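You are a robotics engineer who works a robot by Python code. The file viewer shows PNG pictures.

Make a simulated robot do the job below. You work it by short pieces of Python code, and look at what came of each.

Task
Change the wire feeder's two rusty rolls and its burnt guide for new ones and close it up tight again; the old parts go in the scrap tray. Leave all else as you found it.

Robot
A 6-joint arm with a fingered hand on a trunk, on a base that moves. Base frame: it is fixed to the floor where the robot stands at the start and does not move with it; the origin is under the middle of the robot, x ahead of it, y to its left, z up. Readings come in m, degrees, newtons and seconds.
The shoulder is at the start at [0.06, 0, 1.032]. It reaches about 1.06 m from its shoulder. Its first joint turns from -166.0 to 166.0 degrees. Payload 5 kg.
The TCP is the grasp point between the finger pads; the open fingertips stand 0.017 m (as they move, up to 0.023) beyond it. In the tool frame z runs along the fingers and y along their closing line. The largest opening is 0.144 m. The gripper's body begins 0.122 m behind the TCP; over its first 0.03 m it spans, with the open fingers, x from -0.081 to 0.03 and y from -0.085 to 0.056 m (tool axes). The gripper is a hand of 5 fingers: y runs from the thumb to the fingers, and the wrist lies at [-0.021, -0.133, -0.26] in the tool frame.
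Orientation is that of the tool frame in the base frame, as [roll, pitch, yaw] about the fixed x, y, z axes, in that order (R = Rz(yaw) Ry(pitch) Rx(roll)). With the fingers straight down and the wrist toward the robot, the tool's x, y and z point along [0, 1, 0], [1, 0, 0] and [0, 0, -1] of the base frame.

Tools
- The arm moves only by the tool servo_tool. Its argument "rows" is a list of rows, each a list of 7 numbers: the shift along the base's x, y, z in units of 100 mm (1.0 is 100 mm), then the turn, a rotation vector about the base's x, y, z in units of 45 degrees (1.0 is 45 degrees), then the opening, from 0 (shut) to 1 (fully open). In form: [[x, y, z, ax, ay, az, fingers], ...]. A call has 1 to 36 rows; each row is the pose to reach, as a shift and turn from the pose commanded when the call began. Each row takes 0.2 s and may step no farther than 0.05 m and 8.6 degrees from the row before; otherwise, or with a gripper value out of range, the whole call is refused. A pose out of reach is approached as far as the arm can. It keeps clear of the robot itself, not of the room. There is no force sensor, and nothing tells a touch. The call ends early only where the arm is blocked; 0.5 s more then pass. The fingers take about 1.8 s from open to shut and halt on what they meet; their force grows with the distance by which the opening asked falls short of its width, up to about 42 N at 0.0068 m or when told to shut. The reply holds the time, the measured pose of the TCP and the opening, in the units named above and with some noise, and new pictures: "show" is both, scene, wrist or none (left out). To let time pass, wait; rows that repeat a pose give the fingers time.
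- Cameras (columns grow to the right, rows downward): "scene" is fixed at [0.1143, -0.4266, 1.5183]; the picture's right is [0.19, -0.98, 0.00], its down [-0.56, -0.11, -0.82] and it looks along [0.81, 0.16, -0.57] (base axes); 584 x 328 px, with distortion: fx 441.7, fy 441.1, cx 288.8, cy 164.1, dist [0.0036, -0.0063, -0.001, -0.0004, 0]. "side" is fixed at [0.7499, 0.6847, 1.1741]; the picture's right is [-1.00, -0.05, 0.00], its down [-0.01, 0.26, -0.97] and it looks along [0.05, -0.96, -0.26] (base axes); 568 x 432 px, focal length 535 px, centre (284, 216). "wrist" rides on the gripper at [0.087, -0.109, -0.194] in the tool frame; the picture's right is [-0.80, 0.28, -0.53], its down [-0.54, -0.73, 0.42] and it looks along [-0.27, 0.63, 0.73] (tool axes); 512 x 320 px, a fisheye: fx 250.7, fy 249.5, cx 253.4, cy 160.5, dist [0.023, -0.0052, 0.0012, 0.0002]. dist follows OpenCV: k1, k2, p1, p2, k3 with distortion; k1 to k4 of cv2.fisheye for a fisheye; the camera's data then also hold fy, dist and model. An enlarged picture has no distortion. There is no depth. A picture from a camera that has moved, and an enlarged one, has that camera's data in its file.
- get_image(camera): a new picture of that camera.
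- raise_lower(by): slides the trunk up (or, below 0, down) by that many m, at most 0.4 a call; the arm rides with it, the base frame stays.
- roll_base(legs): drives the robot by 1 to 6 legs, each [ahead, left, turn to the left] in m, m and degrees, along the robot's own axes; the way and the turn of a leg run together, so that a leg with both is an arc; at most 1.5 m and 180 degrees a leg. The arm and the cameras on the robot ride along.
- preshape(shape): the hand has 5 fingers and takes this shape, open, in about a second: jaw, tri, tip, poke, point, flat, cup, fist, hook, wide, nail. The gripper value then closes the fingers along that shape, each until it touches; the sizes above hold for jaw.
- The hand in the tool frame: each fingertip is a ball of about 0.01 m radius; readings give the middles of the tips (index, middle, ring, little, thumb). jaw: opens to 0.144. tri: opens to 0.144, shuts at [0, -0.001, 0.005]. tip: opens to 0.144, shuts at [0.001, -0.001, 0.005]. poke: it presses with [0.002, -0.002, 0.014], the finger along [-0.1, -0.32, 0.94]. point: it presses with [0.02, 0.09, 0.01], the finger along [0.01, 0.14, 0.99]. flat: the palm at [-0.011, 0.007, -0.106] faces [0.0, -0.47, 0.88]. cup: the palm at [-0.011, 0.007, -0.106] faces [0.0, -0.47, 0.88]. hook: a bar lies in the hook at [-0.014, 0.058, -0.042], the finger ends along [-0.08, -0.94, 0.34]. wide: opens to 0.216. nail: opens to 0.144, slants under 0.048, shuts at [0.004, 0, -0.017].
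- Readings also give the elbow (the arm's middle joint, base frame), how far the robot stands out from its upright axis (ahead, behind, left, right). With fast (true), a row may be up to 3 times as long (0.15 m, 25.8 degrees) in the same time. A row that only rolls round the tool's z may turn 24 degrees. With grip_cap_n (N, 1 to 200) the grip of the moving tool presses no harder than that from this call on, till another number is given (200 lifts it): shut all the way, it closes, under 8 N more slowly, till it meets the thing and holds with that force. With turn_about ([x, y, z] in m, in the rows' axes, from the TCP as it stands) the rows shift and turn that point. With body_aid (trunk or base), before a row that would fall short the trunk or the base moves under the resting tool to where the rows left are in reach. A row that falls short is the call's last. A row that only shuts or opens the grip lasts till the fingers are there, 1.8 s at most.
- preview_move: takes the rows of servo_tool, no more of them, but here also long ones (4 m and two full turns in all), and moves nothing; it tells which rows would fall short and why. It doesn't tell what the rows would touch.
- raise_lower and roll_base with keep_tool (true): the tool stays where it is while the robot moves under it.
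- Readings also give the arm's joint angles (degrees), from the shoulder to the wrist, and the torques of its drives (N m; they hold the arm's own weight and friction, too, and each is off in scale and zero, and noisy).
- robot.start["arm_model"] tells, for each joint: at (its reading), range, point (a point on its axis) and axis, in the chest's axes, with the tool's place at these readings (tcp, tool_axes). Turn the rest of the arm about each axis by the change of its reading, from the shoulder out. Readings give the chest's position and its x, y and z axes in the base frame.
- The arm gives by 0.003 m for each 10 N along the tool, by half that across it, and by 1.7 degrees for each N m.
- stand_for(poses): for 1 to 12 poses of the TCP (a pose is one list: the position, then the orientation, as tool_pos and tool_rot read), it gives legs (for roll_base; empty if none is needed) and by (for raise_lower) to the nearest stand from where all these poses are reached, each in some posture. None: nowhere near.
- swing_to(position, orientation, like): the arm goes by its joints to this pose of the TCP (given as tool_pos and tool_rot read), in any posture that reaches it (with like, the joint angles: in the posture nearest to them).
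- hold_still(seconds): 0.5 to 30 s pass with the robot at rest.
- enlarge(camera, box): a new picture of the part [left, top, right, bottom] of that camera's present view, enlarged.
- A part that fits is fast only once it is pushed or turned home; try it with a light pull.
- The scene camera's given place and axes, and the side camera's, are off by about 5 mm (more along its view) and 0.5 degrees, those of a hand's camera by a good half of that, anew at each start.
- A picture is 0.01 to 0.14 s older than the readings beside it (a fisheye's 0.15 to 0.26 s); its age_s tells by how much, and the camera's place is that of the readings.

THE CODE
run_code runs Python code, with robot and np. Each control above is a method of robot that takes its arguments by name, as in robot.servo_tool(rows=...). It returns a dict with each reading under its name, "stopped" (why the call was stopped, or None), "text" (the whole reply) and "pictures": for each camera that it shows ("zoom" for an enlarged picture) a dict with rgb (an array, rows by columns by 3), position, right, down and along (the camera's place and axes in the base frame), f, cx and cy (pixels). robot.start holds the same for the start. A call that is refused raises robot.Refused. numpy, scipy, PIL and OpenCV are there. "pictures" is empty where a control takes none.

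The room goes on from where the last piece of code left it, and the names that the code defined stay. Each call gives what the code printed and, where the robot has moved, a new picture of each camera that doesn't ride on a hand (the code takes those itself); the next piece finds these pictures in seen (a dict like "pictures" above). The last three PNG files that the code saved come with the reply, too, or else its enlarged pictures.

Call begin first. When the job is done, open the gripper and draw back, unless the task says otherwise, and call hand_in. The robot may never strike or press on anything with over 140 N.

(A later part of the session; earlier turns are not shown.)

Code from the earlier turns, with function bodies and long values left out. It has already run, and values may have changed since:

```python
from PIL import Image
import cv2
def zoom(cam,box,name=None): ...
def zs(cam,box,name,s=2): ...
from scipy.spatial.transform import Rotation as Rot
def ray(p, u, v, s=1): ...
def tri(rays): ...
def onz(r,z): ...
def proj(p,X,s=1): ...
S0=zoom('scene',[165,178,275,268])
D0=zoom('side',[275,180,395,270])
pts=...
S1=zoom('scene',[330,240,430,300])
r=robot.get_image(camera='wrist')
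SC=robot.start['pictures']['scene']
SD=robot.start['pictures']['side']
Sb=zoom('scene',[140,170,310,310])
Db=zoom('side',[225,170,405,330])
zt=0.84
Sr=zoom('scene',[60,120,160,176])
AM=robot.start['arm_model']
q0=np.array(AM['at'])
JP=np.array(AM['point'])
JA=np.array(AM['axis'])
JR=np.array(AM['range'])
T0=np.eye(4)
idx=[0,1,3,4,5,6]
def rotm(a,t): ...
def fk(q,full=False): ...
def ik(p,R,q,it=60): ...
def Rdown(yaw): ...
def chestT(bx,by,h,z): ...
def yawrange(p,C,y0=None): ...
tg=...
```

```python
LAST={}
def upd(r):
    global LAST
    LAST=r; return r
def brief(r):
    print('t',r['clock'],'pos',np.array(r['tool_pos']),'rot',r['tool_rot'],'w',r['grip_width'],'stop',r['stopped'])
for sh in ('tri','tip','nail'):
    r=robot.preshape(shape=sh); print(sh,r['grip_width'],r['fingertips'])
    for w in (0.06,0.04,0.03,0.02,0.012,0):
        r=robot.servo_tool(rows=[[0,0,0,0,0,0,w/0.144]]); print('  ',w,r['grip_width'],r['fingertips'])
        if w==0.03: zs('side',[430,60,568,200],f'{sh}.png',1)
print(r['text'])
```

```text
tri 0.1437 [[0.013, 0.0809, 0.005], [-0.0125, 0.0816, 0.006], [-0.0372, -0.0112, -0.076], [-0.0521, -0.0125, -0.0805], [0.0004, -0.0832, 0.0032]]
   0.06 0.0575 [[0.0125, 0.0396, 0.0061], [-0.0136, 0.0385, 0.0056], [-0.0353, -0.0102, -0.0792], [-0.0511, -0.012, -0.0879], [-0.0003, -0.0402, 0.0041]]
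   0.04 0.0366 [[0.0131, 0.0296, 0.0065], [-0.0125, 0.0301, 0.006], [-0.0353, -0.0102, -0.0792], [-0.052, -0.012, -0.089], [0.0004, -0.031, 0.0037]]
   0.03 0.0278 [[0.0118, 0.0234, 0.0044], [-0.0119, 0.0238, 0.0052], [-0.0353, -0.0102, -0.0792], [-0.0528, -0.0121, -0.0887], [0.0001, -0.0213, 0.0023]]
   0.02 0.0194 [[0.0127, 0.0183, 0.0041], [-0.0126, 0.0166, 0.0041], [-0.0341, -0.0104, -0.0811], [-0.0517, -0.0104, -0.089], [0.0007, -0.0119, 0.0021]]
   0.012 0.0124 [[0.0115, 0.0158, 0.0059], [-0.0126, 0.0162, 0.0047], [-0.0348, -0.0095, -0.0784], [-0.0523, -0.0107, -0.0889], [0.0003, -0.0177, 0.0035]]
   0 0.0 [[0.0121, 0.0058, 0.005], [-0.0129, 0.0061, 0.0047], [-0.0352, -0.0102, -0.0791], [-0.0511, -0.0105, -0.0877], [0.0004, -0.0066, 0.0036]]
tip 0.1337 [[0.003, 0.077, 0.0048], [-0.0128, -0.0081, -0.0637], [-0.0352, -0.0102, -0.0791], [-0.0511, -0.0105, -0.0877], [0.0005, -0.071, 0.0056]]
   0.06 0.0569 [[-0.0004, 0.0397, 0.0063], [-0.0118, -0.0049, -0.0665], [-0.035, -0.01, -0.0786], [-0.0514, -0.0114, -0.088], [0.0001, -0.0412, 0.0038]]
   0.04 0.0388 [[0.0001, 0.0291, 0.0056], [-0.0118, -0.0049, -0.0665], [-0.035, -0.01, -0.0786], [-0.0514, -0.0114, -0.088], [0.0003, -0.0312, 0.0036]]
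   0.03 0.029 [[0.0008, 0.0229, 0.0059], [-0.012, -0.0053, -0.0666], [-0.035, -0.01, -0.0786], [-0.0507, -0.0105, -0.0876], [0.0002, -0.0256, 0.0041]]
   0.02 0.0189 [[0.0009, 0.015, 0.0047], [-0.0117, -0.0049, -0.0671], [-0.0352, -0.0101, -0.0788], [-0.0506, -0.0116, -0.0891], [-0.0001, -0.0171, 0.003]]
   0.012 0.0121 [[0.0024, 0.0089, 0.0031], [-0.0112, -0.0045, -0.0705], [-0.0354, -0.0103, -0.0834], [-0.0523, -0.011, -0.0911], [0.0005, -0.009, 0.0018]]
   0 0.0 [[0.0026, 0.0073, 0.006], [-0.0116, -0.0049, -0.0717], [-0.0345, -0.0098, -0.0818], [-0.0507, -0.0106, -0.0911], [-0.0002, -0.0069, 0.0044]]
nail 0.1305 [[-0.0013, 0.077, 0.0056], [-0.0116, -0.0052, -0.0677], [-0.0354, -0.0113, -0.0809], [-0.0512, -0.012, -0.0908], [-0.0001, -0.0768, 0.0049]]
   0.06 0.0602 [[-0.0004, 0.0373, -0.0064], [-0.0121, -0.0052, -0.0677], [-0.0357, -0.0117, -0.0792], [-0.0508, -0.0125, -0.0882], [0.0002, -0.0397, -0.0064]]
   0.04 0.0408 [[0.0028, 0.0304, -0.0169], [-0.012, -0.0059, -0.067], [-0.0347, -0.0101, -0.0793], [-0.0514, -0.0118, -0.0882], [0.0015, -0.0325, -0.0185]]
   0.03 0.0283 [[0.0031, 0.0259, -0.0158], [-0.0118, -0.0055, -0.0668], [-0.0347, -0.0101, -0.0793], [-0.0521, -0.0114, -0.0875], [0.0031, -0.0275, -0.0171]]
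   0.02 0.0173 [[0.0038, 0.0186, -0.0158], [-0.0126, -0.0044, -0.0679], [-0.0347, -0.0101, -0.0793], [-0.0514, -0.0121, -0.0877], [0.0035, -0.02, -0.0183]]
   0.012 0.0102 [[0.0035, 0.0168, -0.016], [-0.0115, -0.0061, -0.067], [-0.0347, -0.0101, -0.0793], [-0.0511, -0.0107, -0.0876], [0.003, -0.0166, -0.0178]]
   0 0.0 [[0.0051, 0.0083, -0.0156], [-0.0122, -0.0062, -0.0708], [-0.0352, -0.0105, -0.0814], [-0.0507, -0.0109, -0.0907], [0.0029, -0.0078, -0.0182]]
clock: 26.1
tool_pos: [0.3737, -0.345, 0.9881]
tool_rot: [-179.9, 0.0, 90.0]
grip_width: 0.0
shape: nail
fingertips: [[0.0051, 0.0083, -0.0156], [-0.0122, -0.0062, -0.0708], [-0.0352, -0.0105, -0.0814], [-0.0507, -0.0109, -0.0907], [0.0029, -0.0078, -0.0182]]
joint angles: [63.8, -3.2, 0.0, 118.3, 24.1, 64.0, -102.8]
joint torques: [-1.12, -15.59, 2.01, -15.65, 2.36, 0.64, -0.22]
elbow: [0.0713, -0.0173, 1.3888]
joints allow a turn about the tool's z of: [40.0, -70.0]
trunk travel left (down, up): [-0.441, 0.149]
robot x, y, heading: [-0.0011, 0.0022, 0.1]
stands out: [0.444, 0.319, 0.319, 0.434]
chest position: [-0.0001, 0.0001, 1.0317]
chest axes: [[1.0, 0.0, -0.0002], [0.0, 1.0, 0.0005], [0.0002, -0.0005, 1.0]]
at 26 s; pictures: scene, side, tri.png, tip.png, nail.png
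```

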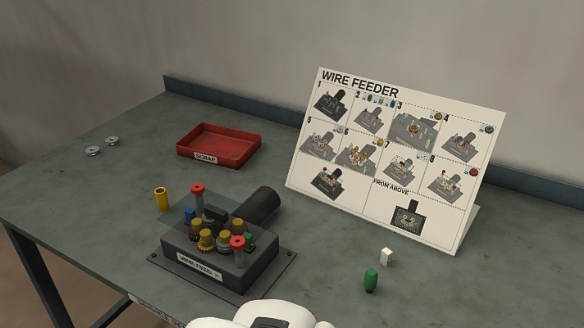

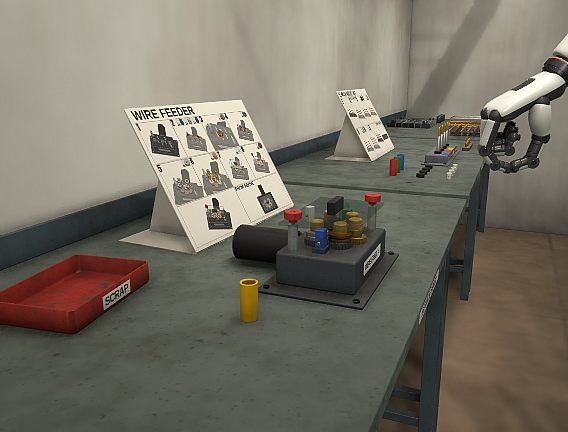

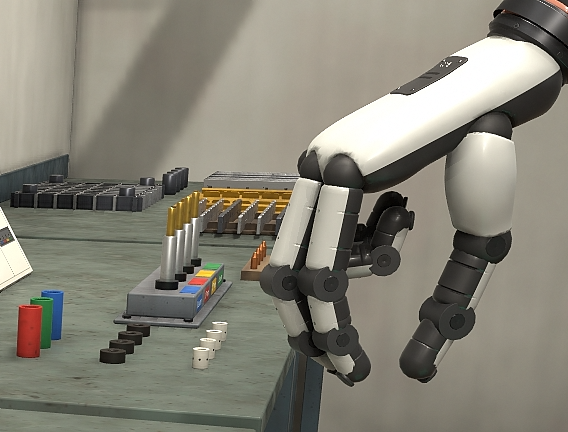

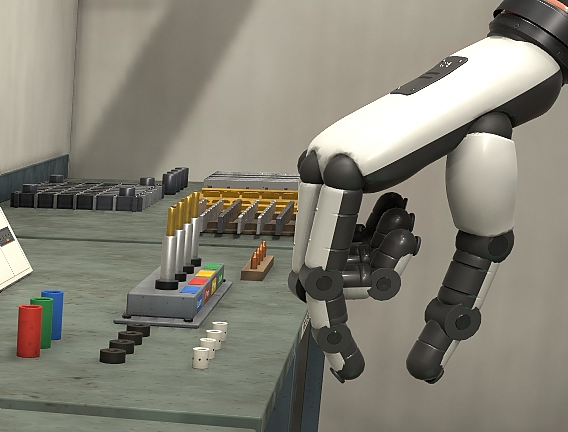

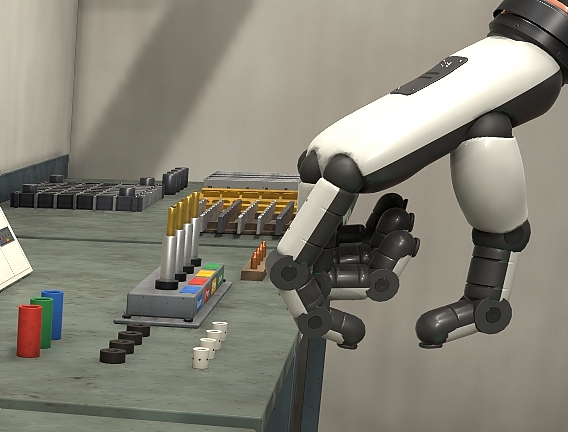

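```python
r=robot.preshape(shape='tip')
r=robot.servo_tool(rows=[[0,0,.4*i,0,0,0,.3] for i in (1,2,3)]+[[0,0,1.2,0,0,0,.3]]*3); brief(r); print(r['fingertips'])
r=upd(robot.roll_base(legs=[[0.22,0.035,0]])); print(r['text'])
print({k:v for k,v in r['pictures']['scene'].items() if k!='rgb'})
```

```text
t 28.8 pos [ 0.3707 -0.344   1.1098] rot [-179.9, 0.0, 90.0] w 0.05 stop None
[[0.0014, 0.0313, 0.0049], [-0.0132, -0.0051, -0.0677], [-0.0345, -0.0102, -0.0793], [-0.0521, -0.0116, -0.0882], [0.0014, -0.035, 0.0039]]
clock: 30.7
tool_pos: [0.5899, -0.3096, 1.1094]
tool_rot: [-179.9, -0.1, 89.9]
grip_width: 0.0427
shape: tip
fingertips: [[0.0006, 0.0306, 0.0061], [-0.0124, -0.0044, -0.0664], [-0.0353, -0.0096, -0.0784], [-0.0507, -0.0124, -0.0881], [0.0006, -0.0332, 0.0042]]
joint angles: [64.0, -7.2, 0.0, 105.1, 12.6, 80.7, -96.5]
joint torques: [-0.96, -14.1, 2.11, -16.17, 2.38, 0.43, -0.18]
elbow: [0.2747, 0.044, 1.39]
trunk travel left (down, up): [-0.441, 0.149]
robot x, y, heading: [0.2222, 0.0318, -0.0]
stands out: [0.438, 0.319, 0.319, 0.433]
chest position: [0.2191, 0.0354, 1.0322]
chest axes: [[1.0, -0.0013, -0.0002], [0.0013, 1.0, 0.0004], [0.0002, -0.0004, 1.0]]
{'position': array([ 0.1143, -0.4266,  1.5183]), 'right': array([ 0.1935, -0.9811,  0.    ]), 'down': array([-0.5558, -0.1096, -0.824 ]), 'along': array([ 0.8085,  0.1594, -0.5665]), 'f': 441.7, 'cx': 288.8, 'cy': 164.1, 'fy': 441.1, 'dist': array([ 0.0036, -0.0063, -0.001 , -0.0004,  0.    ]), 'model': 'radial', 'age_s': 0.023}
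at 31 s; pictures: scene, side
```

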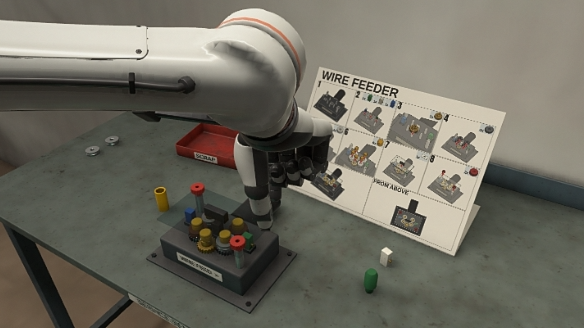

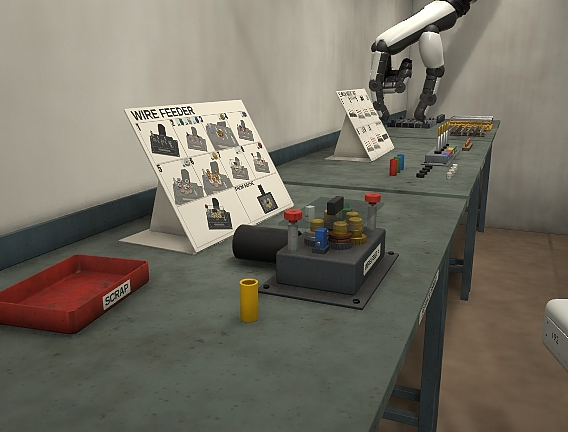

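```python
def pose(r=None):
    r=r or LAST
    return np.array(r['tool_pos']),Rot.from_euler('xyz',r['tool_rot'],degrees=True).as_matrix()
def yaw_of(R): return np.degrees(np.arctan2(R[1,1],R[0,1]))
class St: pass
G=St(); G.p,G.R=pose(); G.w=0.3*0.144
WMAX=0.144
def send(path,cap=None,show=None,**kw):
    # path: list of (p,R,w) commanded poses
    r=None
    for k in range(0,len(path),36):
        seg=path[k:k+36]
        rows=[list((p-G.p)*10)+list(Rot.from_matrix(R@G.R.T).as_rotvec(degrees=True)/45)+[float(np.clip(w/WMAX,0,1))] for p,R,w in seg]
        a=dict(rows=[[float(x) for x in row] for row in rows],**kw)
        if cap: a['grip_cap_n']=cap
        r=upd(robot.servo_tool(**a))
        if r['stopped']:
            print('STOPPED',r['stopped']); print(r['text'][:400]); G.p,G.R=pose(r); G.w=seg[-1][2]
            raise RuntimeError('stopped')
        G.p,G.R,G.w=seg[-1][0].copy(),seg[-1][1].copy(),seg[-1][2]
    return r
def line(p0,R0,p1,R1,w,step=0.03,astep=7):
    rv=Rot.from_matrix(R1@R0.T).as_rotvec()
    n=int(max(1,np.ceil(np.linalg.norm(p1-p0)/step-1e-9),np.ceil(np.degrees(np.linalg.norm(rv))/astep-1e-9)))
    return [(p0+(p1-p0)*i/n,Rot.from_rotvec(rv*i/n).as_matrix()@R0,w) for i in range(1,n+1)]
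def mv(p=None,R=None,w=None,step=0.03,astep=7,hold=1,**kw):
    p=G.p if p is None else np.array(p,float); R=G.R if R is None else R; w=G.w if w is None else w
    path=line(G.p,G.R,p,R,w,step,astep)
    # keep each call's total turn small enough for a rotation vector
    out=None
    for k in range(0,len(path),20):
        seg=path[k:k+20]
        if k+20>=len(path): seg=seg+[seg[-1]]*hold
        out=send(seg,**kw)
    return out
def err():
    p,R=pose(); return (p-G.p)*1000,Rot.from_matrix(R@G.R.T).as_rotvec(degrees=True)
def st(tag=''):
    p,R=pose(); e=err()
    print(tag,'t',LAST['clock'],'pos',p,'yaw %.1f'%yaw_of(R),'w',LAST['grip_width'],'err',e[0].round(1),e[1].round(2),'q',LAST['joint angles'])
def wimg(name=None,s=2):
    r=robot.get_image(camera='wrist'); p=r['pictures']['wrist']
    if name: Image.fromarray(p['rgb']).resize((512*s,320*s),Image.LANCZOS).save(name)
    return p
mv([0.70,-0.17,1.10],Rdown(-19)); st()
for i in range(4):
    r=upd(robot.hold_still(seconds=0.5)); st()
W=wimg('a.png')
print(proj(W,[0.713,-0.168,0.95]))
p=zs('wrist',[170,170,340,290],'b.png'); print({k:v for k,v in p.items() if k!='rgb'})
```

```text
t 32.6 pos [ 0.7005 -0.1702  1.1006] yaw -18.9 w 0.0427 err [ 0.5 -0.2  0.6] [-0.16 -0.16  0.1 ] q [32.1, -17.9, 0.0, 116.1, -3.0, 53.5, -32.5]
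 t 33.1 pos [ 0.7005 -0.1704  1.1007] yaw -18.9 w 0.0427 err [ 0.5 -0.4  0.7] [ 0.03 -0.22  0.1 ] q [32.2, -17.9, 0.0, 116.1, -2.8, 53.5, -32.7]
 t 33.6 pos [ 0.7005 -0.1704  1.1007] yaw -18.9 w 0.0427 err [ 0.5 -0.4  0.7] [ 0.03 -0.22  0.1 ] q [32.2, -17.9, 0.0, 116.1, -2.8, 53.5, -32.8]
 t 34.1 pos [ 0.7005 -0.1704  1.1007] yaw -18.9 w 0.0427 err [ 0.5 -0.4  0.7] [ 0.03 -0.22  0.1 ] q [32.2, -17.9, 0.0, 116.1, -2.8, 53.5, -32.8]
 t 34.6 pos [ 0.7005 -0.1704  1.1007] yaw -18.9 w 0.0427 err [ 0.5 -0.4  0.7] [ 0.03 -0.22  0.1 ] q [32.2, -17.9, 0.0, 116.1, -2.8, 53.5, -32.8]
[[194.0932 231.1418]]
{'position': array([ 0.6245, -0.053 ,  1.2947]), 'right': array([ 0.0093, -0.8451,  0.5345]), 'down': array([-0.86  , -0.2794, -0.427 ]), 'along': array([ 0.5103, -0.4556, -0.7294]), 'f': 662.7, 'cx': 250.6, 'cy': 46.9, 'age_s': 0.201}
at 35 s; pictures: scene, side, a.png, b.png
```

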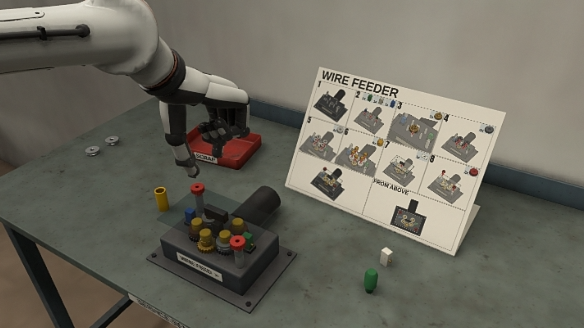

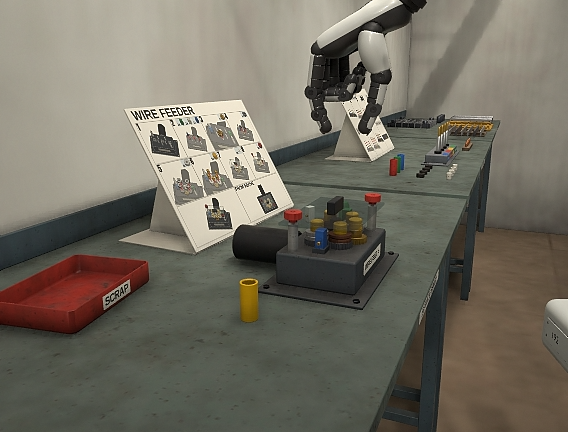

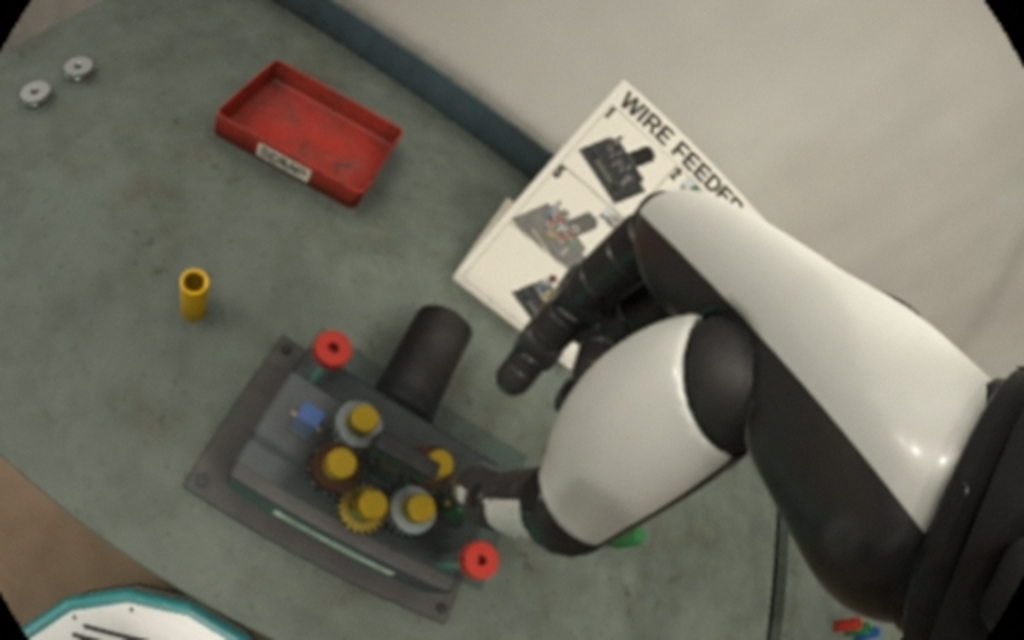

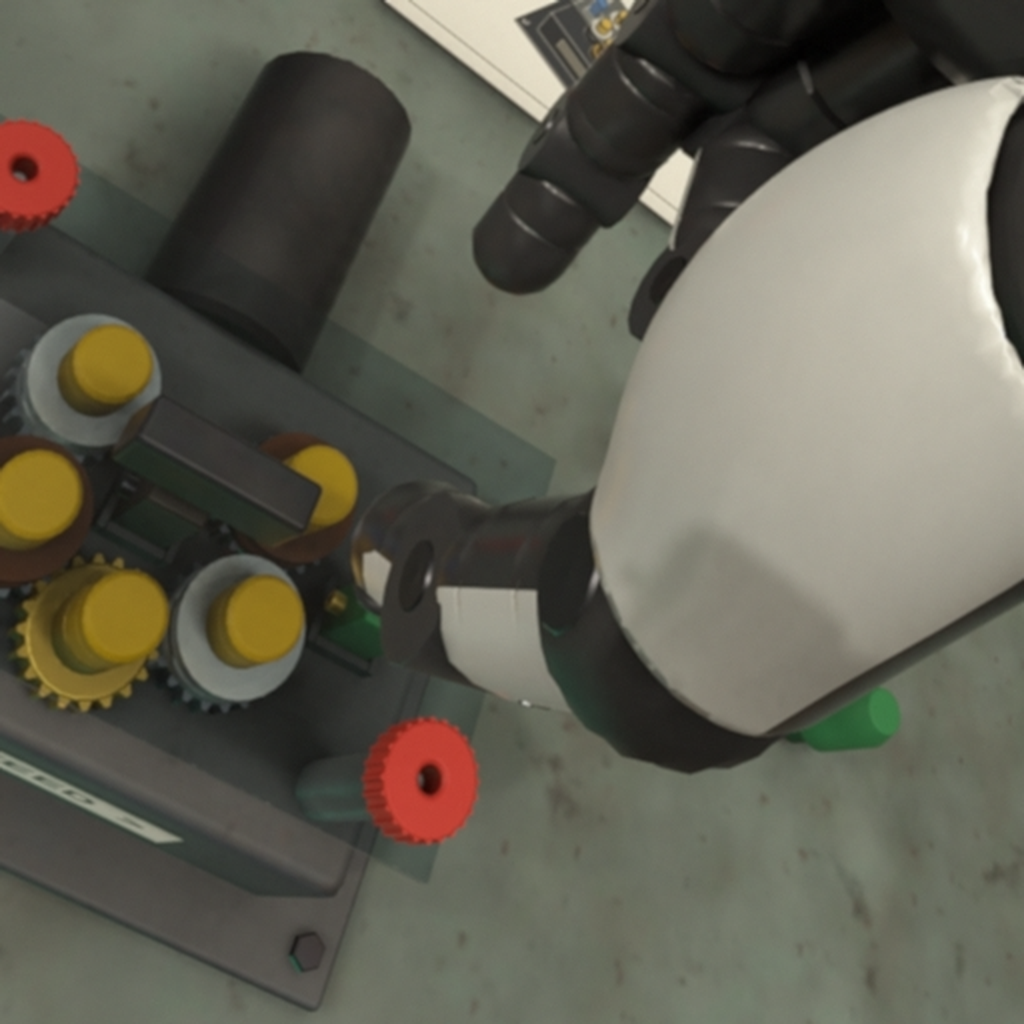

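```python
OBJ=dict(nutL=[.7798,-.1055,.965],nutR=[.6461,-.2296,.965],tube=[.835,.0127,.877],peg=[.685,-.468,.88],white=[.757,-.496,.867],r1=[1.018,.304,.857],r2=[1.079,.279,.857])
DIM={'scene':(584,328),'side':(568,432),'wrist':(512,320)}
def zat(cam,X,half=None,W=None):
    base={'scene':SC,'side':SD}.get(cam) or W or wimg()
    u,v=proj(base,X)[0]; w,h=DIM[cam]
    if (np.array(X)-base['position'])@base['along']<0.05 or not(8<u<w-8 and 8<v<h-8): return None
    hx=half or w/12; hy=hx*h/w if cam!='wrist' else hx
    u=np.clip(u,hx,w-hx); v=np.clip(v,hy,h-hy)
    p=zoom(cam,[float(u-hx),float(v-hy),float(u+hx),float(v+hy)]); p['cam']=cam; p['tool']=pose()
    return p
DATA=[]
def collect(tag):
    upd(robot.hold_still(seconds=0.6)); st(tag)
    W=wimg()
    for k,X in OBJ.items():
        if np.linalg.norm(np.array(X)-W['position'])>0.62: continue
        try: p=zat('wrist',X,W=W)
        except robot.Refused as e: print(k,e); p=None
        if p: DATA.append((tag,k,p))
collect('w0')
def tilt(yaw,ax,ang): return rotm(np.array(ax,float),np.radians(ang))@Rdown(yaw)
PS=[([.74,-.23,1.06],Rdown(-19)),([.72,-.22,1.08],Rdown(-70)),([.68,-.22,1.08],Rdown(-120)),([.66,-.17,1.08],Rdown(-170)),([.70,-.17,1.09],Rdown(-90)),([.70,-.17,1.09],tilt(-19,[0,1,0],-25)),([.76,-.15,1.08],Rdown(30)),([.76,-.10,1.08],Rdown(75)),([.72,-.15,1.09],tilt(0,[1,0,0],-25)),([.72,-.2,1.09],tilt(-19,[1,0,0],20))]
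for i,(p,R) in enumerate(PS):
    mv(p,R); collect(f'w{i+1}')
mv([.62,-.1,1.15],Rdown(-19))
print(len(DATA))
```

```text
w0 t 35.2 pos [ 0.7005 -0.1704  1.1007] yaw -18.9 w 0.0427 err [ 0.5 -0.4  0.7] [ 0.03 -0.22  0.1 ] q [32.2, -17.9, 0.0, 116.1, -2.8, 53.5, -32.8]
w1 t 37.0 pos [ 0.7384 -0.2296  1.0598] yaw -18.9 w 0.0427 err [-1.6  0.4 -0.2] [ 0.03 -0.22  0.1 ] q [36.4, -6.5, 0.0, 111.3, 4.1, 47.0, -39.0]
w2 t 39.7 pos [ 0.7194 -0.2193  1.0811] yaw -69.7 w 0.0427 err [-0.6  0.7  1.1] [-0.19 -0.07  0.3 ] q [20.0, -8.1, 0.0, 110.2, -51.5, 66.6, 44.9]
w3 t 42.9 pos [ 0.68   -0.2192  1.0816] yaw -119.9 w 0.0427 err [0.  0.8 1.6] [-0.  -0.   0.1] q [16.0, 2.9, 0.0, 98.5, -70.4, 108.1, 73.3]
w4 t 45.6 pos [ 0.6597 -0.1692  1.0811] yaw -169.9 w 0.0427 err [-0.3  0.8  1.1] [0.1  0.02 0.1 ] q [17.4, 13.6, 0.0, 85.3, -80.1, 150.7, 87.6]
w5 t 49.0 pos [ 0.7003 -0.1701  1.0899] yaw -90.2 w 0.0427 err [ 0.3 -0.1 -0.1] [ 0.1  0.1 -0.2] q [10.1, -7.0, 0.0, 107.6, -64.2, 90.0, 62.0]
w6 t 52.4 pos [ 0.6999 -0.1702  1.09  ] yaw -40.0 w 0.0427 err [-0.1 -0.2  0. ] [  4.3    5.71 -18.89] q [28.8, -30.9, 0.0, 134.8, -10.4, 25.5, 9.6]
w7 t 53.4 pos [ 0.7007 -0.1698  1.0897] yaw -39.5 w 0.0427 err [-59.3 -19.8   9.7] [  8.22 -17.79 -67.54] q [28.8, -30.5, 0.0, 134.4, -10.0, 25.9, 8.4]
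w8 t 54.3 pos [ 0.7007 -0.1698  1.0897] yaw -39.5 w 0.0427 err [-59.3 -69.8   9.7] [  16.04  -14.8  -112.03] q [28.8, -30.5, 0.0, 134.4, -10.0, 25.9, 8.4]
w9 t 58.5 pos [ 0.6606 -0.2189  1.1002] yaw -120.2 w 0.0427 err [-59.4 -68.9  10.2] [-10.5  -64.69 -93.11] q [-3.0, 0.0, 0.0, 122.3, -112.0, 118.8, 101.8]
w10 t 61.0 pos [ 0.6606 -0.2706  1.0994] yaw -130.7 w 0.0427 err [-59.4 -70.6   9.4] [ -16.04   24.16 -109.72] q [22.7, 10.1, 0.0, 87.4, -77.2, 122.0, 64.2]
42
at 63 s; pictures: scene, side, 132_zoom.png, 133_zoom.png, 134_zoom.png
```

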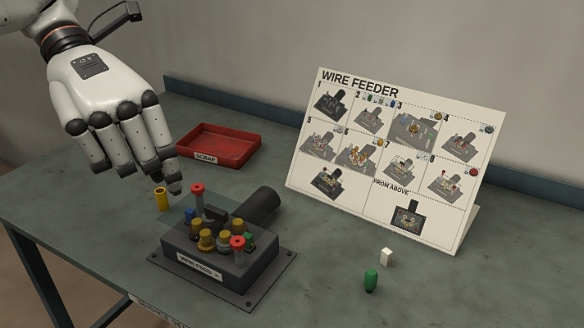

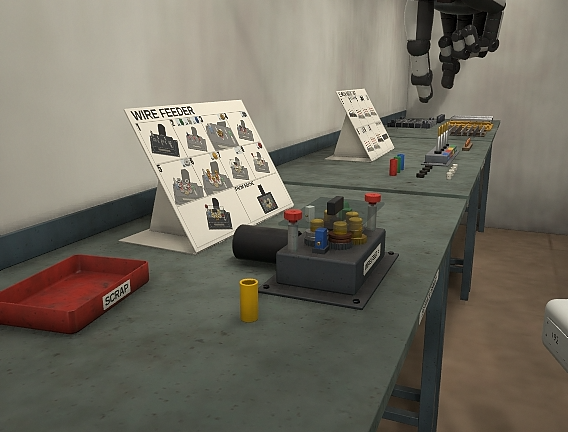

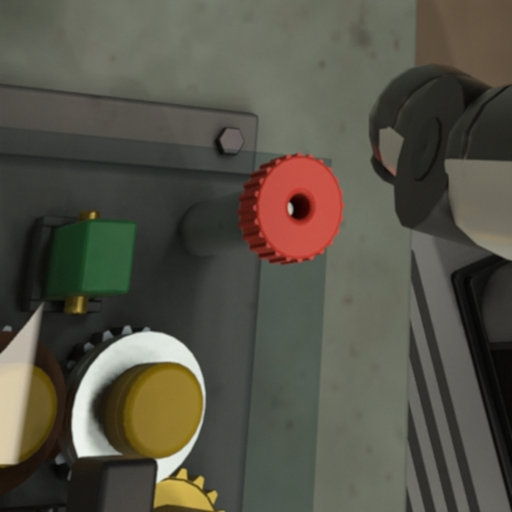

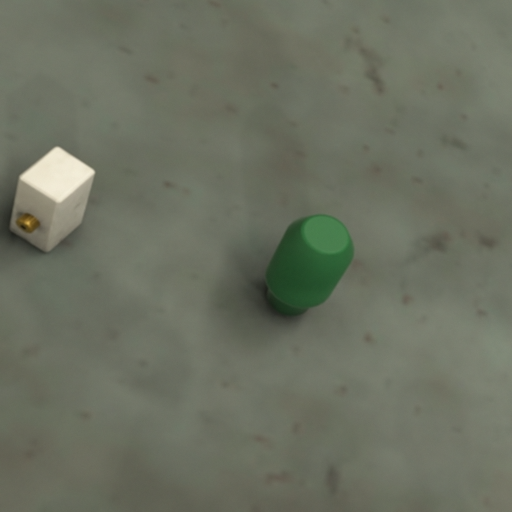

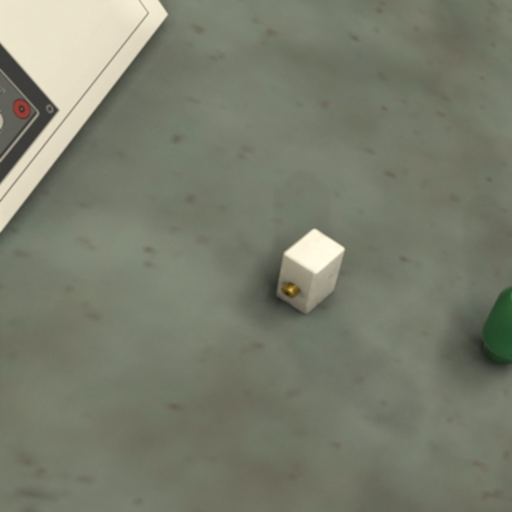

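```python
st(); print(LAST['text']); 
G.p,G.R=pose()
r=robot.preview_move(rows=[[0,0,0,0,0,1,.3],[0,0,0,0,0,2,.3]]); print(r.keys()); print(r['text'])
r=robot.preview_move(rows=[[0,0,0,0,0,1,.3],[9,0,0,0,0,2,.3]]); print({k:v for k,v in r.items()})
```

```text
t 62.8 pos [ 0.5609 -0.1692  1.1609] yaw -133.0 w 0.0427 err [-59.1 -69.2  10.9] [ -15.99  -14.8  -111.62] q [2.5, -12.6, 0.0, 110.5, -102.1, 141.6, 71.8]
clock: 62.8
tool_pos: [0.5609, -0.1692, 1.1609]
tool_rot: [163.6, -8.6, -40.5]
grip_width: 0.0427
shape: tip
fingertips: [[0.0006, 0.0306, 0.0061], [-0.0124, -0.0044, -0.0664], [-0.0353, -0.0096, -0.0784], [-0.0507, -0.0124, -0.0881], [0.0006, -0.0332, 0.0042]]
joint angles: [2.5, -12.6, 0.0, 110.5, -102.1, 141.6, 71.8]
joint torques: [-0.9, -10.1, 2.32, -13.7, -2.73, -1.11, -0.2]
elbow: [0.2395, 0.0376, 1.3864]
joints allow a turn about the tool's z of: [20.0, -50.0]
trunk travel left (down, up): [-0.441, 0.149]
robot x, y, heading: [0.2222, 0.0318, -0.0]
stands out: [0.524, 0.319, 0.319, 0.319]
chest position: [0.2179, 0.0361, 1.032]
chest axes: [[1.0, -0.0014, -0.0003], [0.0014, 1.0, -0.0002], [0.0003, 0.0002, 1.0]]
dict_keys(['stopped', 'text', 'would fall short', 'fingertips at the last pose, as now bent (base frame)', 'pictures'])
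would fall short: row 1, 2 (row 1: the arm would meet the robot's body; short by 0.001 m and 12.0 degrees; the last pose is in reach with the trunk moved by -0.35 m; with body_aid the robot looks for a place from which the rows are in reach)
fingertips at the last pose, as now bent (base frame): [[0.584, -0.19, 1.163], [0.529, -0.169, 1.221], [0.507, -0.182, 1.227], [0.492, -0.192, 1.233], [0.538, -0.147, 1.147]]
{'stopped': None, 'text': "would fall short: row 1, 2 (row 1: the arm would meet the robot's body; short by 0.001 m and 12.0 degrees; no clear posture reaches the last pose from here; it does with the base 0.45 m ahead and 0.0 to the left; with body_aid the robot looks for a place from which the rows are in reach)\nfingertips at the last pose, as now bent (base frame): [[1.484, -0.19, 1.163], [1.429, -0.169, 1.221], [1.407, -0.182, 1.227], [1.392, -0.192, 1.233], [1.438, -0.147, 1.147]]", 'would fall short': "row 1, 2 (row 1: the arm would meet the robot's body; short by 0.001 m and 12.0 degrees; no clear posture reaches the last pose from here; it does with the base 0.45 m ahead and 0.0 to the left; with body_aid the robot looks for a place from which the rows are in reach)", 'fingertips at the last pose, as now bent (base frame)': [[1.484, -0.19, 1.163], [1.429, -0.169, 1.221], [1.407, -0.182, 1.227], [1.392, -0.192, 1.233], [1.438, -0.147, 1.147]], 'pictures': {}}
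at 63 s; pictures: scene, side
```

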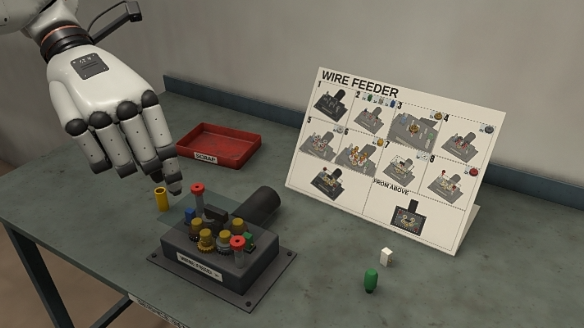

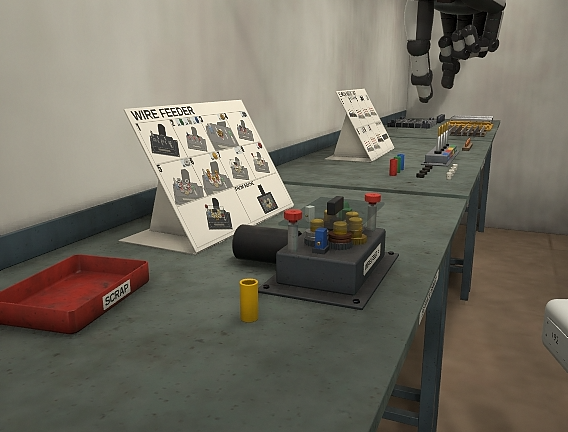

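```python
def mkrows(seg,p0=None,R0=None):
    p0=G.p if p0 is None else p0; R0=G.R if R0 is None else R0
    return [[float(x) for x in list((p-p0)*10)+list(Rot.from_matrix(R@R0.T).as_rotvec(degrees=True)/45)+[np.clip(w/WMAX,0,1)]] for p,R,w in seg]
def send(path,cap=None,tol=0.006,check=True,**kw):
    r=None
    for k in range(0,len(path),36):
        seg=path[k:k+36]; rows=mkrows(seg)
        if check:
            pv=robot.preview_move(rows=rows)
            fs=pv.get('would fall short')
            if fs and 'row' in str(fs)[:5]: raise RuntimeError('preview: '+str(fs))
        a=dict(rows=rows,**kw)
        if cap: a['grip_cap_n']=cap
        r=upd(robot.servo_tool(**a))
        G.p,G.R,G.w=seg[-1][0].copy(),seg[-1][1].copy(),seg[-1][2]
        e=err()
        extra=[k for k in r if k not in KNOWN]
        if extra: print('EXTRA',{k:r[k] for k in extra})
        if r['stopped'] or np.linalg.norm(e[0])>tol*1000 or np.linalg.norm(e[1])>4:
            print('PROBLEM',r['stopped'],e); print(r['text']); G.p,G.R=pose(r)
            raise RuntimeError('stopped or short')
    return r
KNOWN=set(LAST.keys())|set(robot.start.keys())
print(robot.preview_move(rows=[[0,0,0,0,0,0,.3]]))
mv([.70,-.17,1.12],Rdown(-100)); st()
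mv([.72,-.17,1.10],Rdown(-19)); st()
DATA=[d for d in DATA if d[0] not in ('w7','w8')]
PS=[([.78,-.15,1.08],Rdown(30)),([.78,-.10,1.08],Rdown(70)),([.80,-.15,1.09],tilt(0,[1,0,0],-20)),([.76,-.2,1.09],tilt(-19,[0,1,0],20))]
for i,(p,R) in enumerate(PS):
    mv(p,R); collect(f'x{i+1}')
mv([.72,-.17,1.12],Rdown(-19)); st()
```

```text
{'stopped': None, 'text': 'every row is in reach\nfingertips at the last pose, as now bent (base frame): [[0.54, -0.192, 1.163], [0.56, -0.137, 1.221], [0.547, -0.115, 1.227], [0.537, -0.101, 1.233], [0.582, -0.147, 1.147]]', 'every row is in reach': '', 'fingertips at the last pose, as now bent (base frame)': [[0.54, -0.192, 1.163], [0.56, -0.137, 1.221], [0.547, -0.115, 1.227], [0.537, -0.101, 1.233], [0.582, -0.147, 1.147]], 'pictures': {}}
 t 64.6 pos [ 0.7002 -0.1705  1.1219] yaw -100.4 w 0.0427 err [ 0.2 -0.5  1.9] [-0.05  0.31 -0.4 ] q [9.4, -3.3, 0.0, 99.5, -69.6, 103.7, 61.8]
 t 67.7 pos [ 0.7194 -0.1696  1.099 ] yaw -19.2 w 0.0427 err [-0.6  0.4 -1. ] [-0.16  0.16 -0.2 ] q [30.2, -15.1, 0.0, 113.8, -4.7, 52.7, -29.4]
x1 t 70.4 pos [ 0.7785 -0.1501  1.0784] yaw 29.9 w 0.0427 err [-1.5 -0.1 -1.6] [-0.04 -0.14 -0.1 ] q [34.4, 4.6, 0.0, 96.7, 14.9, 77.5, -97.9]
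x2 t 73.5 pos [ 0.7792 -0.1004  1.0801] yaw 69.7 w 0.0427 err [-0.8 -0.4  0.1] [ 0.06 -0.13 -0.3 ] q [29.3, 15.4, 0.0, 83.0, 2.2, 107.5, -136.7]
x3 t 76.7 pos [ 0.7988 -0.1495  1.09  ] yaw -0.2 w 0.0427 err [-1.2  0.5  0. ] [ 0.    0.09 -0.23] q [16.3, -7.3, 0.0, 109.1, -20.3, 43.5, -29.2]
x4 t 78.7 pos [ 0.7594 -0.1983  1.0888] yaw -20.3 w 0.0427 err [-0.6  1.7 -1.2] [-0.19  0.07 -0.07] q [25.2, 6.6, 0.0, 88.7, -26.4, 78.0, -29.1]
 t 79.9 pos [ 0.7195 -0.1704  1.1193] yaw -19.5 w 0.0427 err [-0.5 -0.4 -0.7] [-0.1  -0.28 -0.5 ] q [30.2, -15.5, 0.0, 111.6, -5.9, 55.3, -29.3]
at 80 s; pictures: scene, side, 169_zoom.png, 170_zoom.png, 171_zoom.png
```

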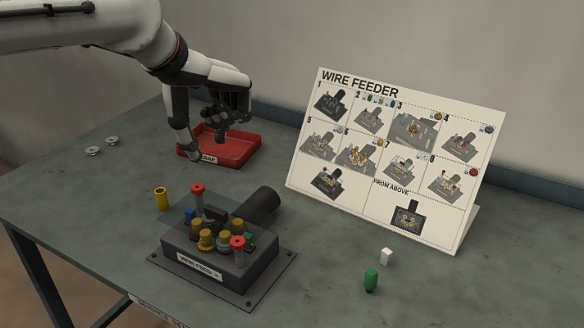

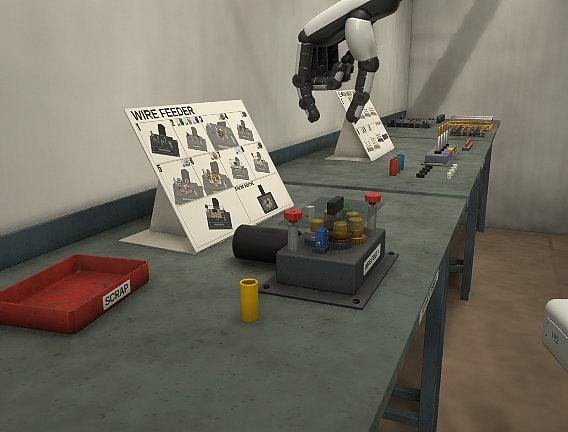

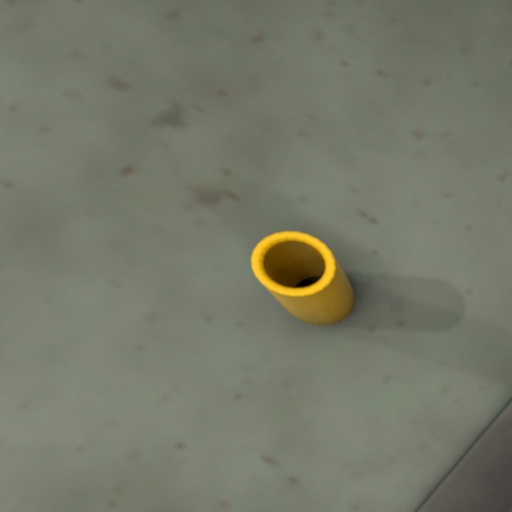

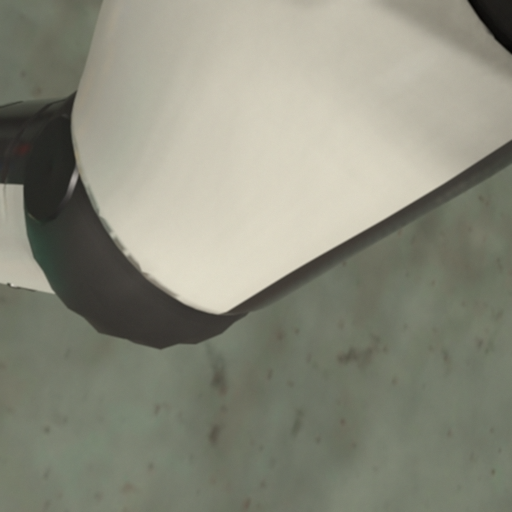

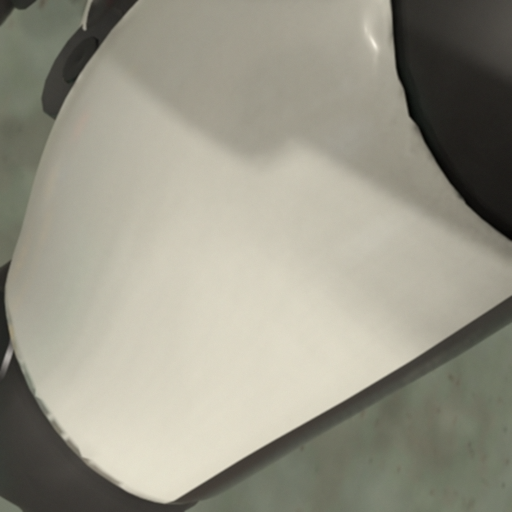

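```python
from scipy.optimize import least_squares
from scipy import ndimage as ndi
for k in ('nutL','nutR','tube','peg'):
    for cam in ('scene','side'):
        if cam=='side' and k=='peg': continue
        p=zat(cam,OBJ[k]); DATA.append((cam,k,p))
def cmask(rgb,kind):
    f=cv2.GaussianBlur(rgb.astype(np.float32),(0,0),0.7); r,g,b=f[...,0],f[...,1],f[...,2]
    if kind=='red': s=r-np.maximum(g,b); return (s>28)&(r>1.55*g)
    if kind=='yellow': return (np.minimum(r,g)-b>32)&(r>g*1.05)&(b<0.55*g)
    if kind=='green': return (g-r>14)&(g>1.35*r)
KIND=dict(nutL='red',nutR='red',tube='yellow',peg='green')
def comp(mask,uv,maxd=70):
    m=ndi.binary_fill_holes(ndi.binary_opening(mask,iterations=1)); lab,n=ndi.label(m); best=None
    for i in range(1,n+1):
        ys,xs=np.nonzero(lab==i)
        if len(xs)<400: continue
        d=np.hypot(xs.mean()-uv[0],ys.mean()-uv[1])
        if d<maxd and (best is None or d<best[0]): best=(d,xs,ys)
    return best
TH=np.radians(np.arange(0,360,15)); DIRS=np.stack([np.cos(TH),np.sin(TH)],1)
OBS=[];tiles=[]
for tag,k,p in DATA:
    if k not in KIND or p is None: continue
    uv=proj(p,OBJ[k])[0]; c=comp(cmask(p['rgb'],KIND[k]),uv)
    if c is None: continue
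    P=np.stack([c[1],c[2]],1); h=(P@DIRS.T).max(0)+0.5
    OBS.append(dict(tag=tag,k=k,p=p,h=h))
    im=p['rgb'].copy(); cv2.polylines(im,[cv2.convexHull(P.astype(np.int32))],True,(0,255,255),1)
    x,y=int(P[:,0].mean()),int(P[:,1].mean()); t=np.array(Image.fromarray(im).crop((x-110,y-110,x+110,y+110)).resize((150,150)))
    cv2.putText(t,f'{len(OBS)-1} {tag}',(2,12),0,0.45,(255,255,255),1); tiles.append(t)
def mosaic(tiles,n,name):
    tiles=list(tiles)
    while len(tiles)%n: tiles.append(np.zeros_like(tiles[0]))
    Image.fromarray(np.vstack([np.hstack(tiles[i:i+n]) for i in range(0,len(tiles),n)])).save(name)
mosaic(tiles,9,'a.png')
```

```text
at 80 s; pictures: a.png
```

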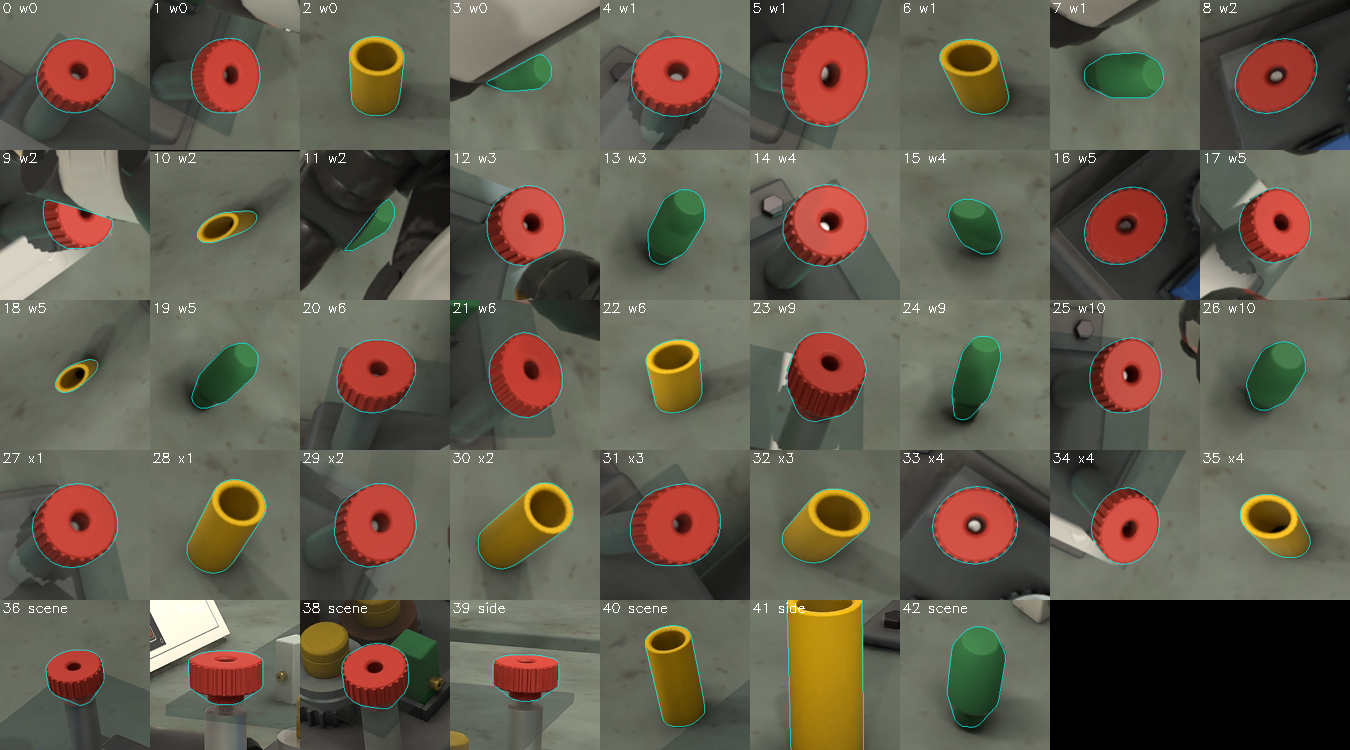

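```python
OB=[o for i,o in enumerate(OBS) if i not in (3,9,11)]
CAL={'scene':np.zeros(6),'side':np.zeros(6),'wrist':np.zeros(6)}
def corr(p,c=None,cam=None):
    cam=cam or p['cam']; c=CAL[cam] if c is None else c
    A=np.stack([p['right'],p['down'],p['along']],1); U,_,Vt=np.linalg.svd(A); A=U@Vt
    q=dict(p); A2=A@Rot.from_rotvec(c[3:]).as_matrix()
    q['position']=np.array(p['position'])+A@c[:3]; q['right'],q['down'],q['along']=A2.T
    return q
CA=np.radians(np.arange(0,360,6)); CIRC=np.stack([np.cos(CA),np.sin(CA),0*CA],1)
def rev(xy,prof): return np.vstack([CIRC*r+[xy[0],xy[1],z] for r,z in prof])
def model(k,x):
    g=dict(zip(NAMES,x))
    if k in('nutL','nutR'):
        z=g['zn']; return rev((g[k+'x'],g[k+'y']),[(g['Rn']-.0008,z),(g['Rn'],z-.0008),(g['Rn'],z-g['hn']+.0005),(g['rc'],z-g['hc'])])
    if k=='tube': return rev((g['tx'],g['ty']),[(g['Rt']-.0006,g['ztt']),(g['Rt'],g['ztt']-.0006),(g['Rt'],g['zt']+.0005)])
    if k=='peg': return rev((g['px'],g['py']),[(g['pr1'],g['pz1']),(g['pr2'],g['pz2']),(g['pr2'],g['pz3']),(g['pr4'],g['zt'])])
INIT=dict(nutLx=.78,nutLy=-.1055,nutRx=.646,nutRy=-.2296,zn=.97,Rn=.014,hn=.012,rc=.007,hc=.017,tx=.835,ty=.0127,Rt=.012,ztt=.901,zt=.85,px=.685,py=-.468,pr1=.007,pz1=.91,pr2=.012,pz2=.9,pz3=.867,pr4=.007)
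NAMES=list(INIT); n0=len(NAMES)
tags=sorted({o['tag'] for o in OB if o['p']['cam']=='wrist'})
def res(x,detail=False):
    cal=dict(scene=x[n0:n0+6],side=x[n0+6:n0+12],wrist=x[n0+12:n0+18]); pv=x[n0+18:].reshape(-1,6)
    out=[]
    for o in OB:
        c=cal[o['p']['cam']]
        if o['p']['cam']=='wrist': c=c+pv[tags.index(o['tag'])]
        q=corr(o['p'],c); uv=proj(q,model(o['k'],x)); r=((uv@DIRS.T).max(0)-o['h'])
        out.append(r/(4 if o['k']=='peg' else 2))
    if detail: return out
    pri=[cal['scene']/np.r_[[.005]*3,[.009]*3],cal['side']/np.r_[[.005]*3,[.009]*3],cal['wrist']/np.r_[[.003]*3,[.005]*3],(pv/np.r_[[.0003]*3,[.0012]*3]).ravel()]
    return np.concatenate(out+pri)
x0=np.r_[list(INIT.values()),np.zeros(18+6*len(tags))]
sol=least_squares(res,x0,x_scale=1e-3,loss='soft_l1',max_nfev=40)
X=sol.x; print(dict(zip(NAMES,X[:n0].round(4))))
for i,c in enumerate(('scene','side','wrist')):
    CAL[c]=X[n0+6*i:n0+6*i+6]; print(c,CAL[c][:3]*1000,np.degrees(CAL[c][3:]))
pv=X[n0+18:].reshape(-1,6)
for t,v in zip(tags,pv): print(t,(v[:3]*1000).round(2),np.degrees(v[3:]).round(2))
print([round(float(np.sqrt((r**2).mean())*2),1) for r in res(X,True)])
cov=np.linalg.inv(sol.jac.T@sol.jac); print(dict(zip(NAMES,(np.sqrt(np.diag(cov))[:n0]*1000).round(2))))
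```

```text
{'nutLx': np.float64(0.7798), 'nutLy': np.float64(-0.1081), 'nutRx': np.float64(0.6446), 'nutRy': np.float64(-0.2328), 'zn': np.float64(0.9737), 'Rn': np.float64(0.014), 'hn': np.float64(0.0113), 'rc': np.float64(0.0063), 'hc': np.float64(0.0163), 'tx': np.float64(0.836), 'ty': np.float64(0.0118), 'Rt': np.float64(0.0124), 'ztt': np.float64(0.9054), 'zt': np.float64(0.8507), 'px': np.float64(0.6791), 'py': np.float64(-0.4688), 'pr1': np.float64(0.0079), 'pz1': np.float64(0.9053), 'pr2': np.float64(0.0116), 'pz2': np.float64(0.8967), 'pz3': np.float64(0.8683), 'pr4': np.float64(0.005)}
scene [ 5.8554  2.3135 -0.1048] [ 0.1131 -0.1847  0.6162]
side [-3.9546 -0.1356 -2.3326] [0.2938 0.2466 0.2664]
wrist [-1.8239  0.679  -1.2559] [0.0517 0.132  0.1178]
w0 [-0.26  0.06 -0.17] [-0.06 -0.06  0.08]
w1 [ 0.08 -0.5  -0.61] [ 0.08 -0.03 -0.  ]
w10 [-0.12  0.13 -0.15] [-0.05 -0.06  0.01]
w2 [0.14 0.18 0.1 ] [-0.01  0.11 -0.05]
w3 [-0.25  0.11 -0.1 ] [-0.04 -0.1   0.03]
w4 [ 0.3   0.   -0.11] [ 0.01  0.02 -0.01]
w5 [-0.02  0.04  0.84] [-0.    0.03  0.  ]
w6 [0.08 0.5  0.61] [-0.05  0.06 -0.07]
w9 [ 0.   -0.18  0.2 ] [ 0.02  0.01 -0.02]
x1 [ 0.05  0.46 -0.14] [-0.06  0.01  0.  ]
x2 [-0.23 -0.19  0.02] [ 0.03 -0.05  0.03]
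x3 [-0.14 -0.35  0.17] [0.09 0.   0.03]
x4 [ 0.61 -0.24 -0.13] [ 0.1   0.07 -0.02]
[0.4, 0.4, 0.5, 0.5, 0.4, 0.6, 0.4, 0.7, 0.8, 0.8, 0.3, 0.7, 0.5, 0.9, 0.6, 0.8, 0.3, 0.7, 0.5, 0.5, 3.2, 0.9, 0.5, 0.4, 0.6, 0.6, 0.5, 0.7, 0.7, 0.5, 0.5, 0.6, 0.6, 3.2, 0.6, 1.6, 0.6, 0.7, 0.4, 0.6]
{'nutLx': np.float64(0.35), 'nutLy': np.float64(0.34), 'nutRx': np.float64(0.33), 'nutRy': np.float64(0.35), 'zn': np.float64(0.82), 'Rn': np.float64(0.06), 'hn': np.float64(0.24), 'rc': np.float64(1.22), 'hc': np.float64(0.6), 'tx': np.float64(0.67), 'ty': np.float64(0.73), 'Rt': np.float64(0.09), 'ztt': np.float64(1.01), 'zt': np.float64(1.17), 'px': np.float64(0.73), 'py': np.float64(1.17), 'pr1': np.float64(0.94), 'pz1': np.float64(1.69), 'pr2': np.float64(0.34), 'pz2': np.float64(2.01), 'pz3': np.float64(2.27), 'pr4': np.float64(0.59)}
at 80 s; pictures: none, as the robot has not moved
```

```python
def C(p,cam=None): return corr(p,cam=cam)
S0c=C(S0,'scene'); D0c=C(D0,'side')
pts={'nutL':((420,64),(170,303)),'nutR':((709,456),(926,146)),'capFL':((415,311),(618,414)),'capM':((478,391),(764,374)),'capFR':((619,401),(732,320)),'blue':((364,235),(437,471)),
'green':((781,410),(684,277)),'covFL':((125,296),(751,497)),'covBR':((996,287),(433,166)),'covFR':((727,570),(1038,218)),'hand1':((466,207),(568,218)),'hand2':((497,184),(495,212)),'hand3':((612,268),(650,163)),'hand4':((641,244),(583,157)),'boxFL':((150,441),(760,795))}
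PT={}
for k,v in pts.items():
    PT[k],e=tri([ray(S0c,*v[0],2),ray(D0c,*v[1],2)]); print(k,PT[k],e)
NL=np.array([.7798,-.1081]); NR=np.array([.6446,-.2328]); FC=(NL+NR)/2; print(FC)
for a,b in (('covFL','covFR'),('capFL','capFR'),('blue','green')):
    d=PT[a]-PT[b]; print(a,b,np.degrees(np.arctan2(d[1],d[0]))-90,np.linalg.norm(d))
FH=-20.0
def Fm(): 
    a=np.radians(FH); return np.array([[np.cos(a),-np.sin(a)],[np.sin(a),np.cos(a)]])
def F(a,b,z): # a: toward the wall, b: to the left
    return np.r_[FC+Fm()@[a,b],z]
def Fi(X): return np.r_[Fm().T@(np.array(X[:2])-FC),X[2]]
for k in PT: print(k,Fi(PT[k]))
```

```text
nutL [ 0.7798 -0.1086  0.9733] [0.0003, 0.0003]
nutR [ 0.6446 -0.2326  0.9732] [0.0001, 0.0001]
capFL [ 0.706  -0.1317  0.9493] [0.0, 0.0]
capM [ 0.6797 -0.1587  0.9493] [0.0001, 0.0001]
capFR [ 0.6824 -0.1955  0.9494] [0.0001, 0.0001]
blue [ 0.7363 -0.1052  0.9465] [0.0003, 0.0003]
green [ 0.6884 -0.2365  0.9474] [0.0004, 0.0004]
covFL [ 0.6899 -0.0583  0.9567] [0.0002, 0.0002]
covBR [ 0.7342 -0.2831  0.9574] [0.0002, 0.0002]
covFR [ 0.6227 -0.242   0.958 ] [0.0005, 0.0005]
hand1 [ 0.7146 -0.1465  0.9796] [0.0004, 0.0004]
hand2 [ 0.7263 -0.1509  0.9792] [0.0001, 0.0001]
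hand3 [ 0.6983 -0.1913  0.9793] [0.0006, 0.0006]
hand4 [ 0.7096 -0.1956  0.9791] [0.0001, 0.0001]
boxFL [ 0.6866 -0.0581  0.9084] [0.0004, 0.0004]
[ 0.7122 -0.1704]
covFL covFR -20.096318083803737 0.19564014130729063
capFL capFR -20.245407772186866 0.06803556601065286
blue green -20.046084757824573 0.13971620142568308
nutL [0.0424 0.0812 0.9733]
nutR [-0.0423 -0.0815  0.9732]
capFL [-0.0191  0.0343  0.9493]
capM [-0.0346 -0.0001  0.9493]
capFR [-0.0194 -0.0338  0.9494]
blue [0.0004 0.0696 0.9465]
green [ 0.0003 -0.0702  0.9474]
covFL [-0.0593  0.0978  0.9567]
covBR [ 0.0592 -0.0984  0.9574]
covFR [-0.0596 -0.0979  0.958 ]
hand1 [-0.006   0.0234  0.9796]
hand2 [0.0066 0.0232 0.9792]
hand3 [-0.0059 -0.0244  0.9793]
hand4 [ 0.0062 -0.0245  0.9791]
boxFL [-0.0625  0.0969  0.9084]
at 80 s; pictures: none, as the robot has not moved
```

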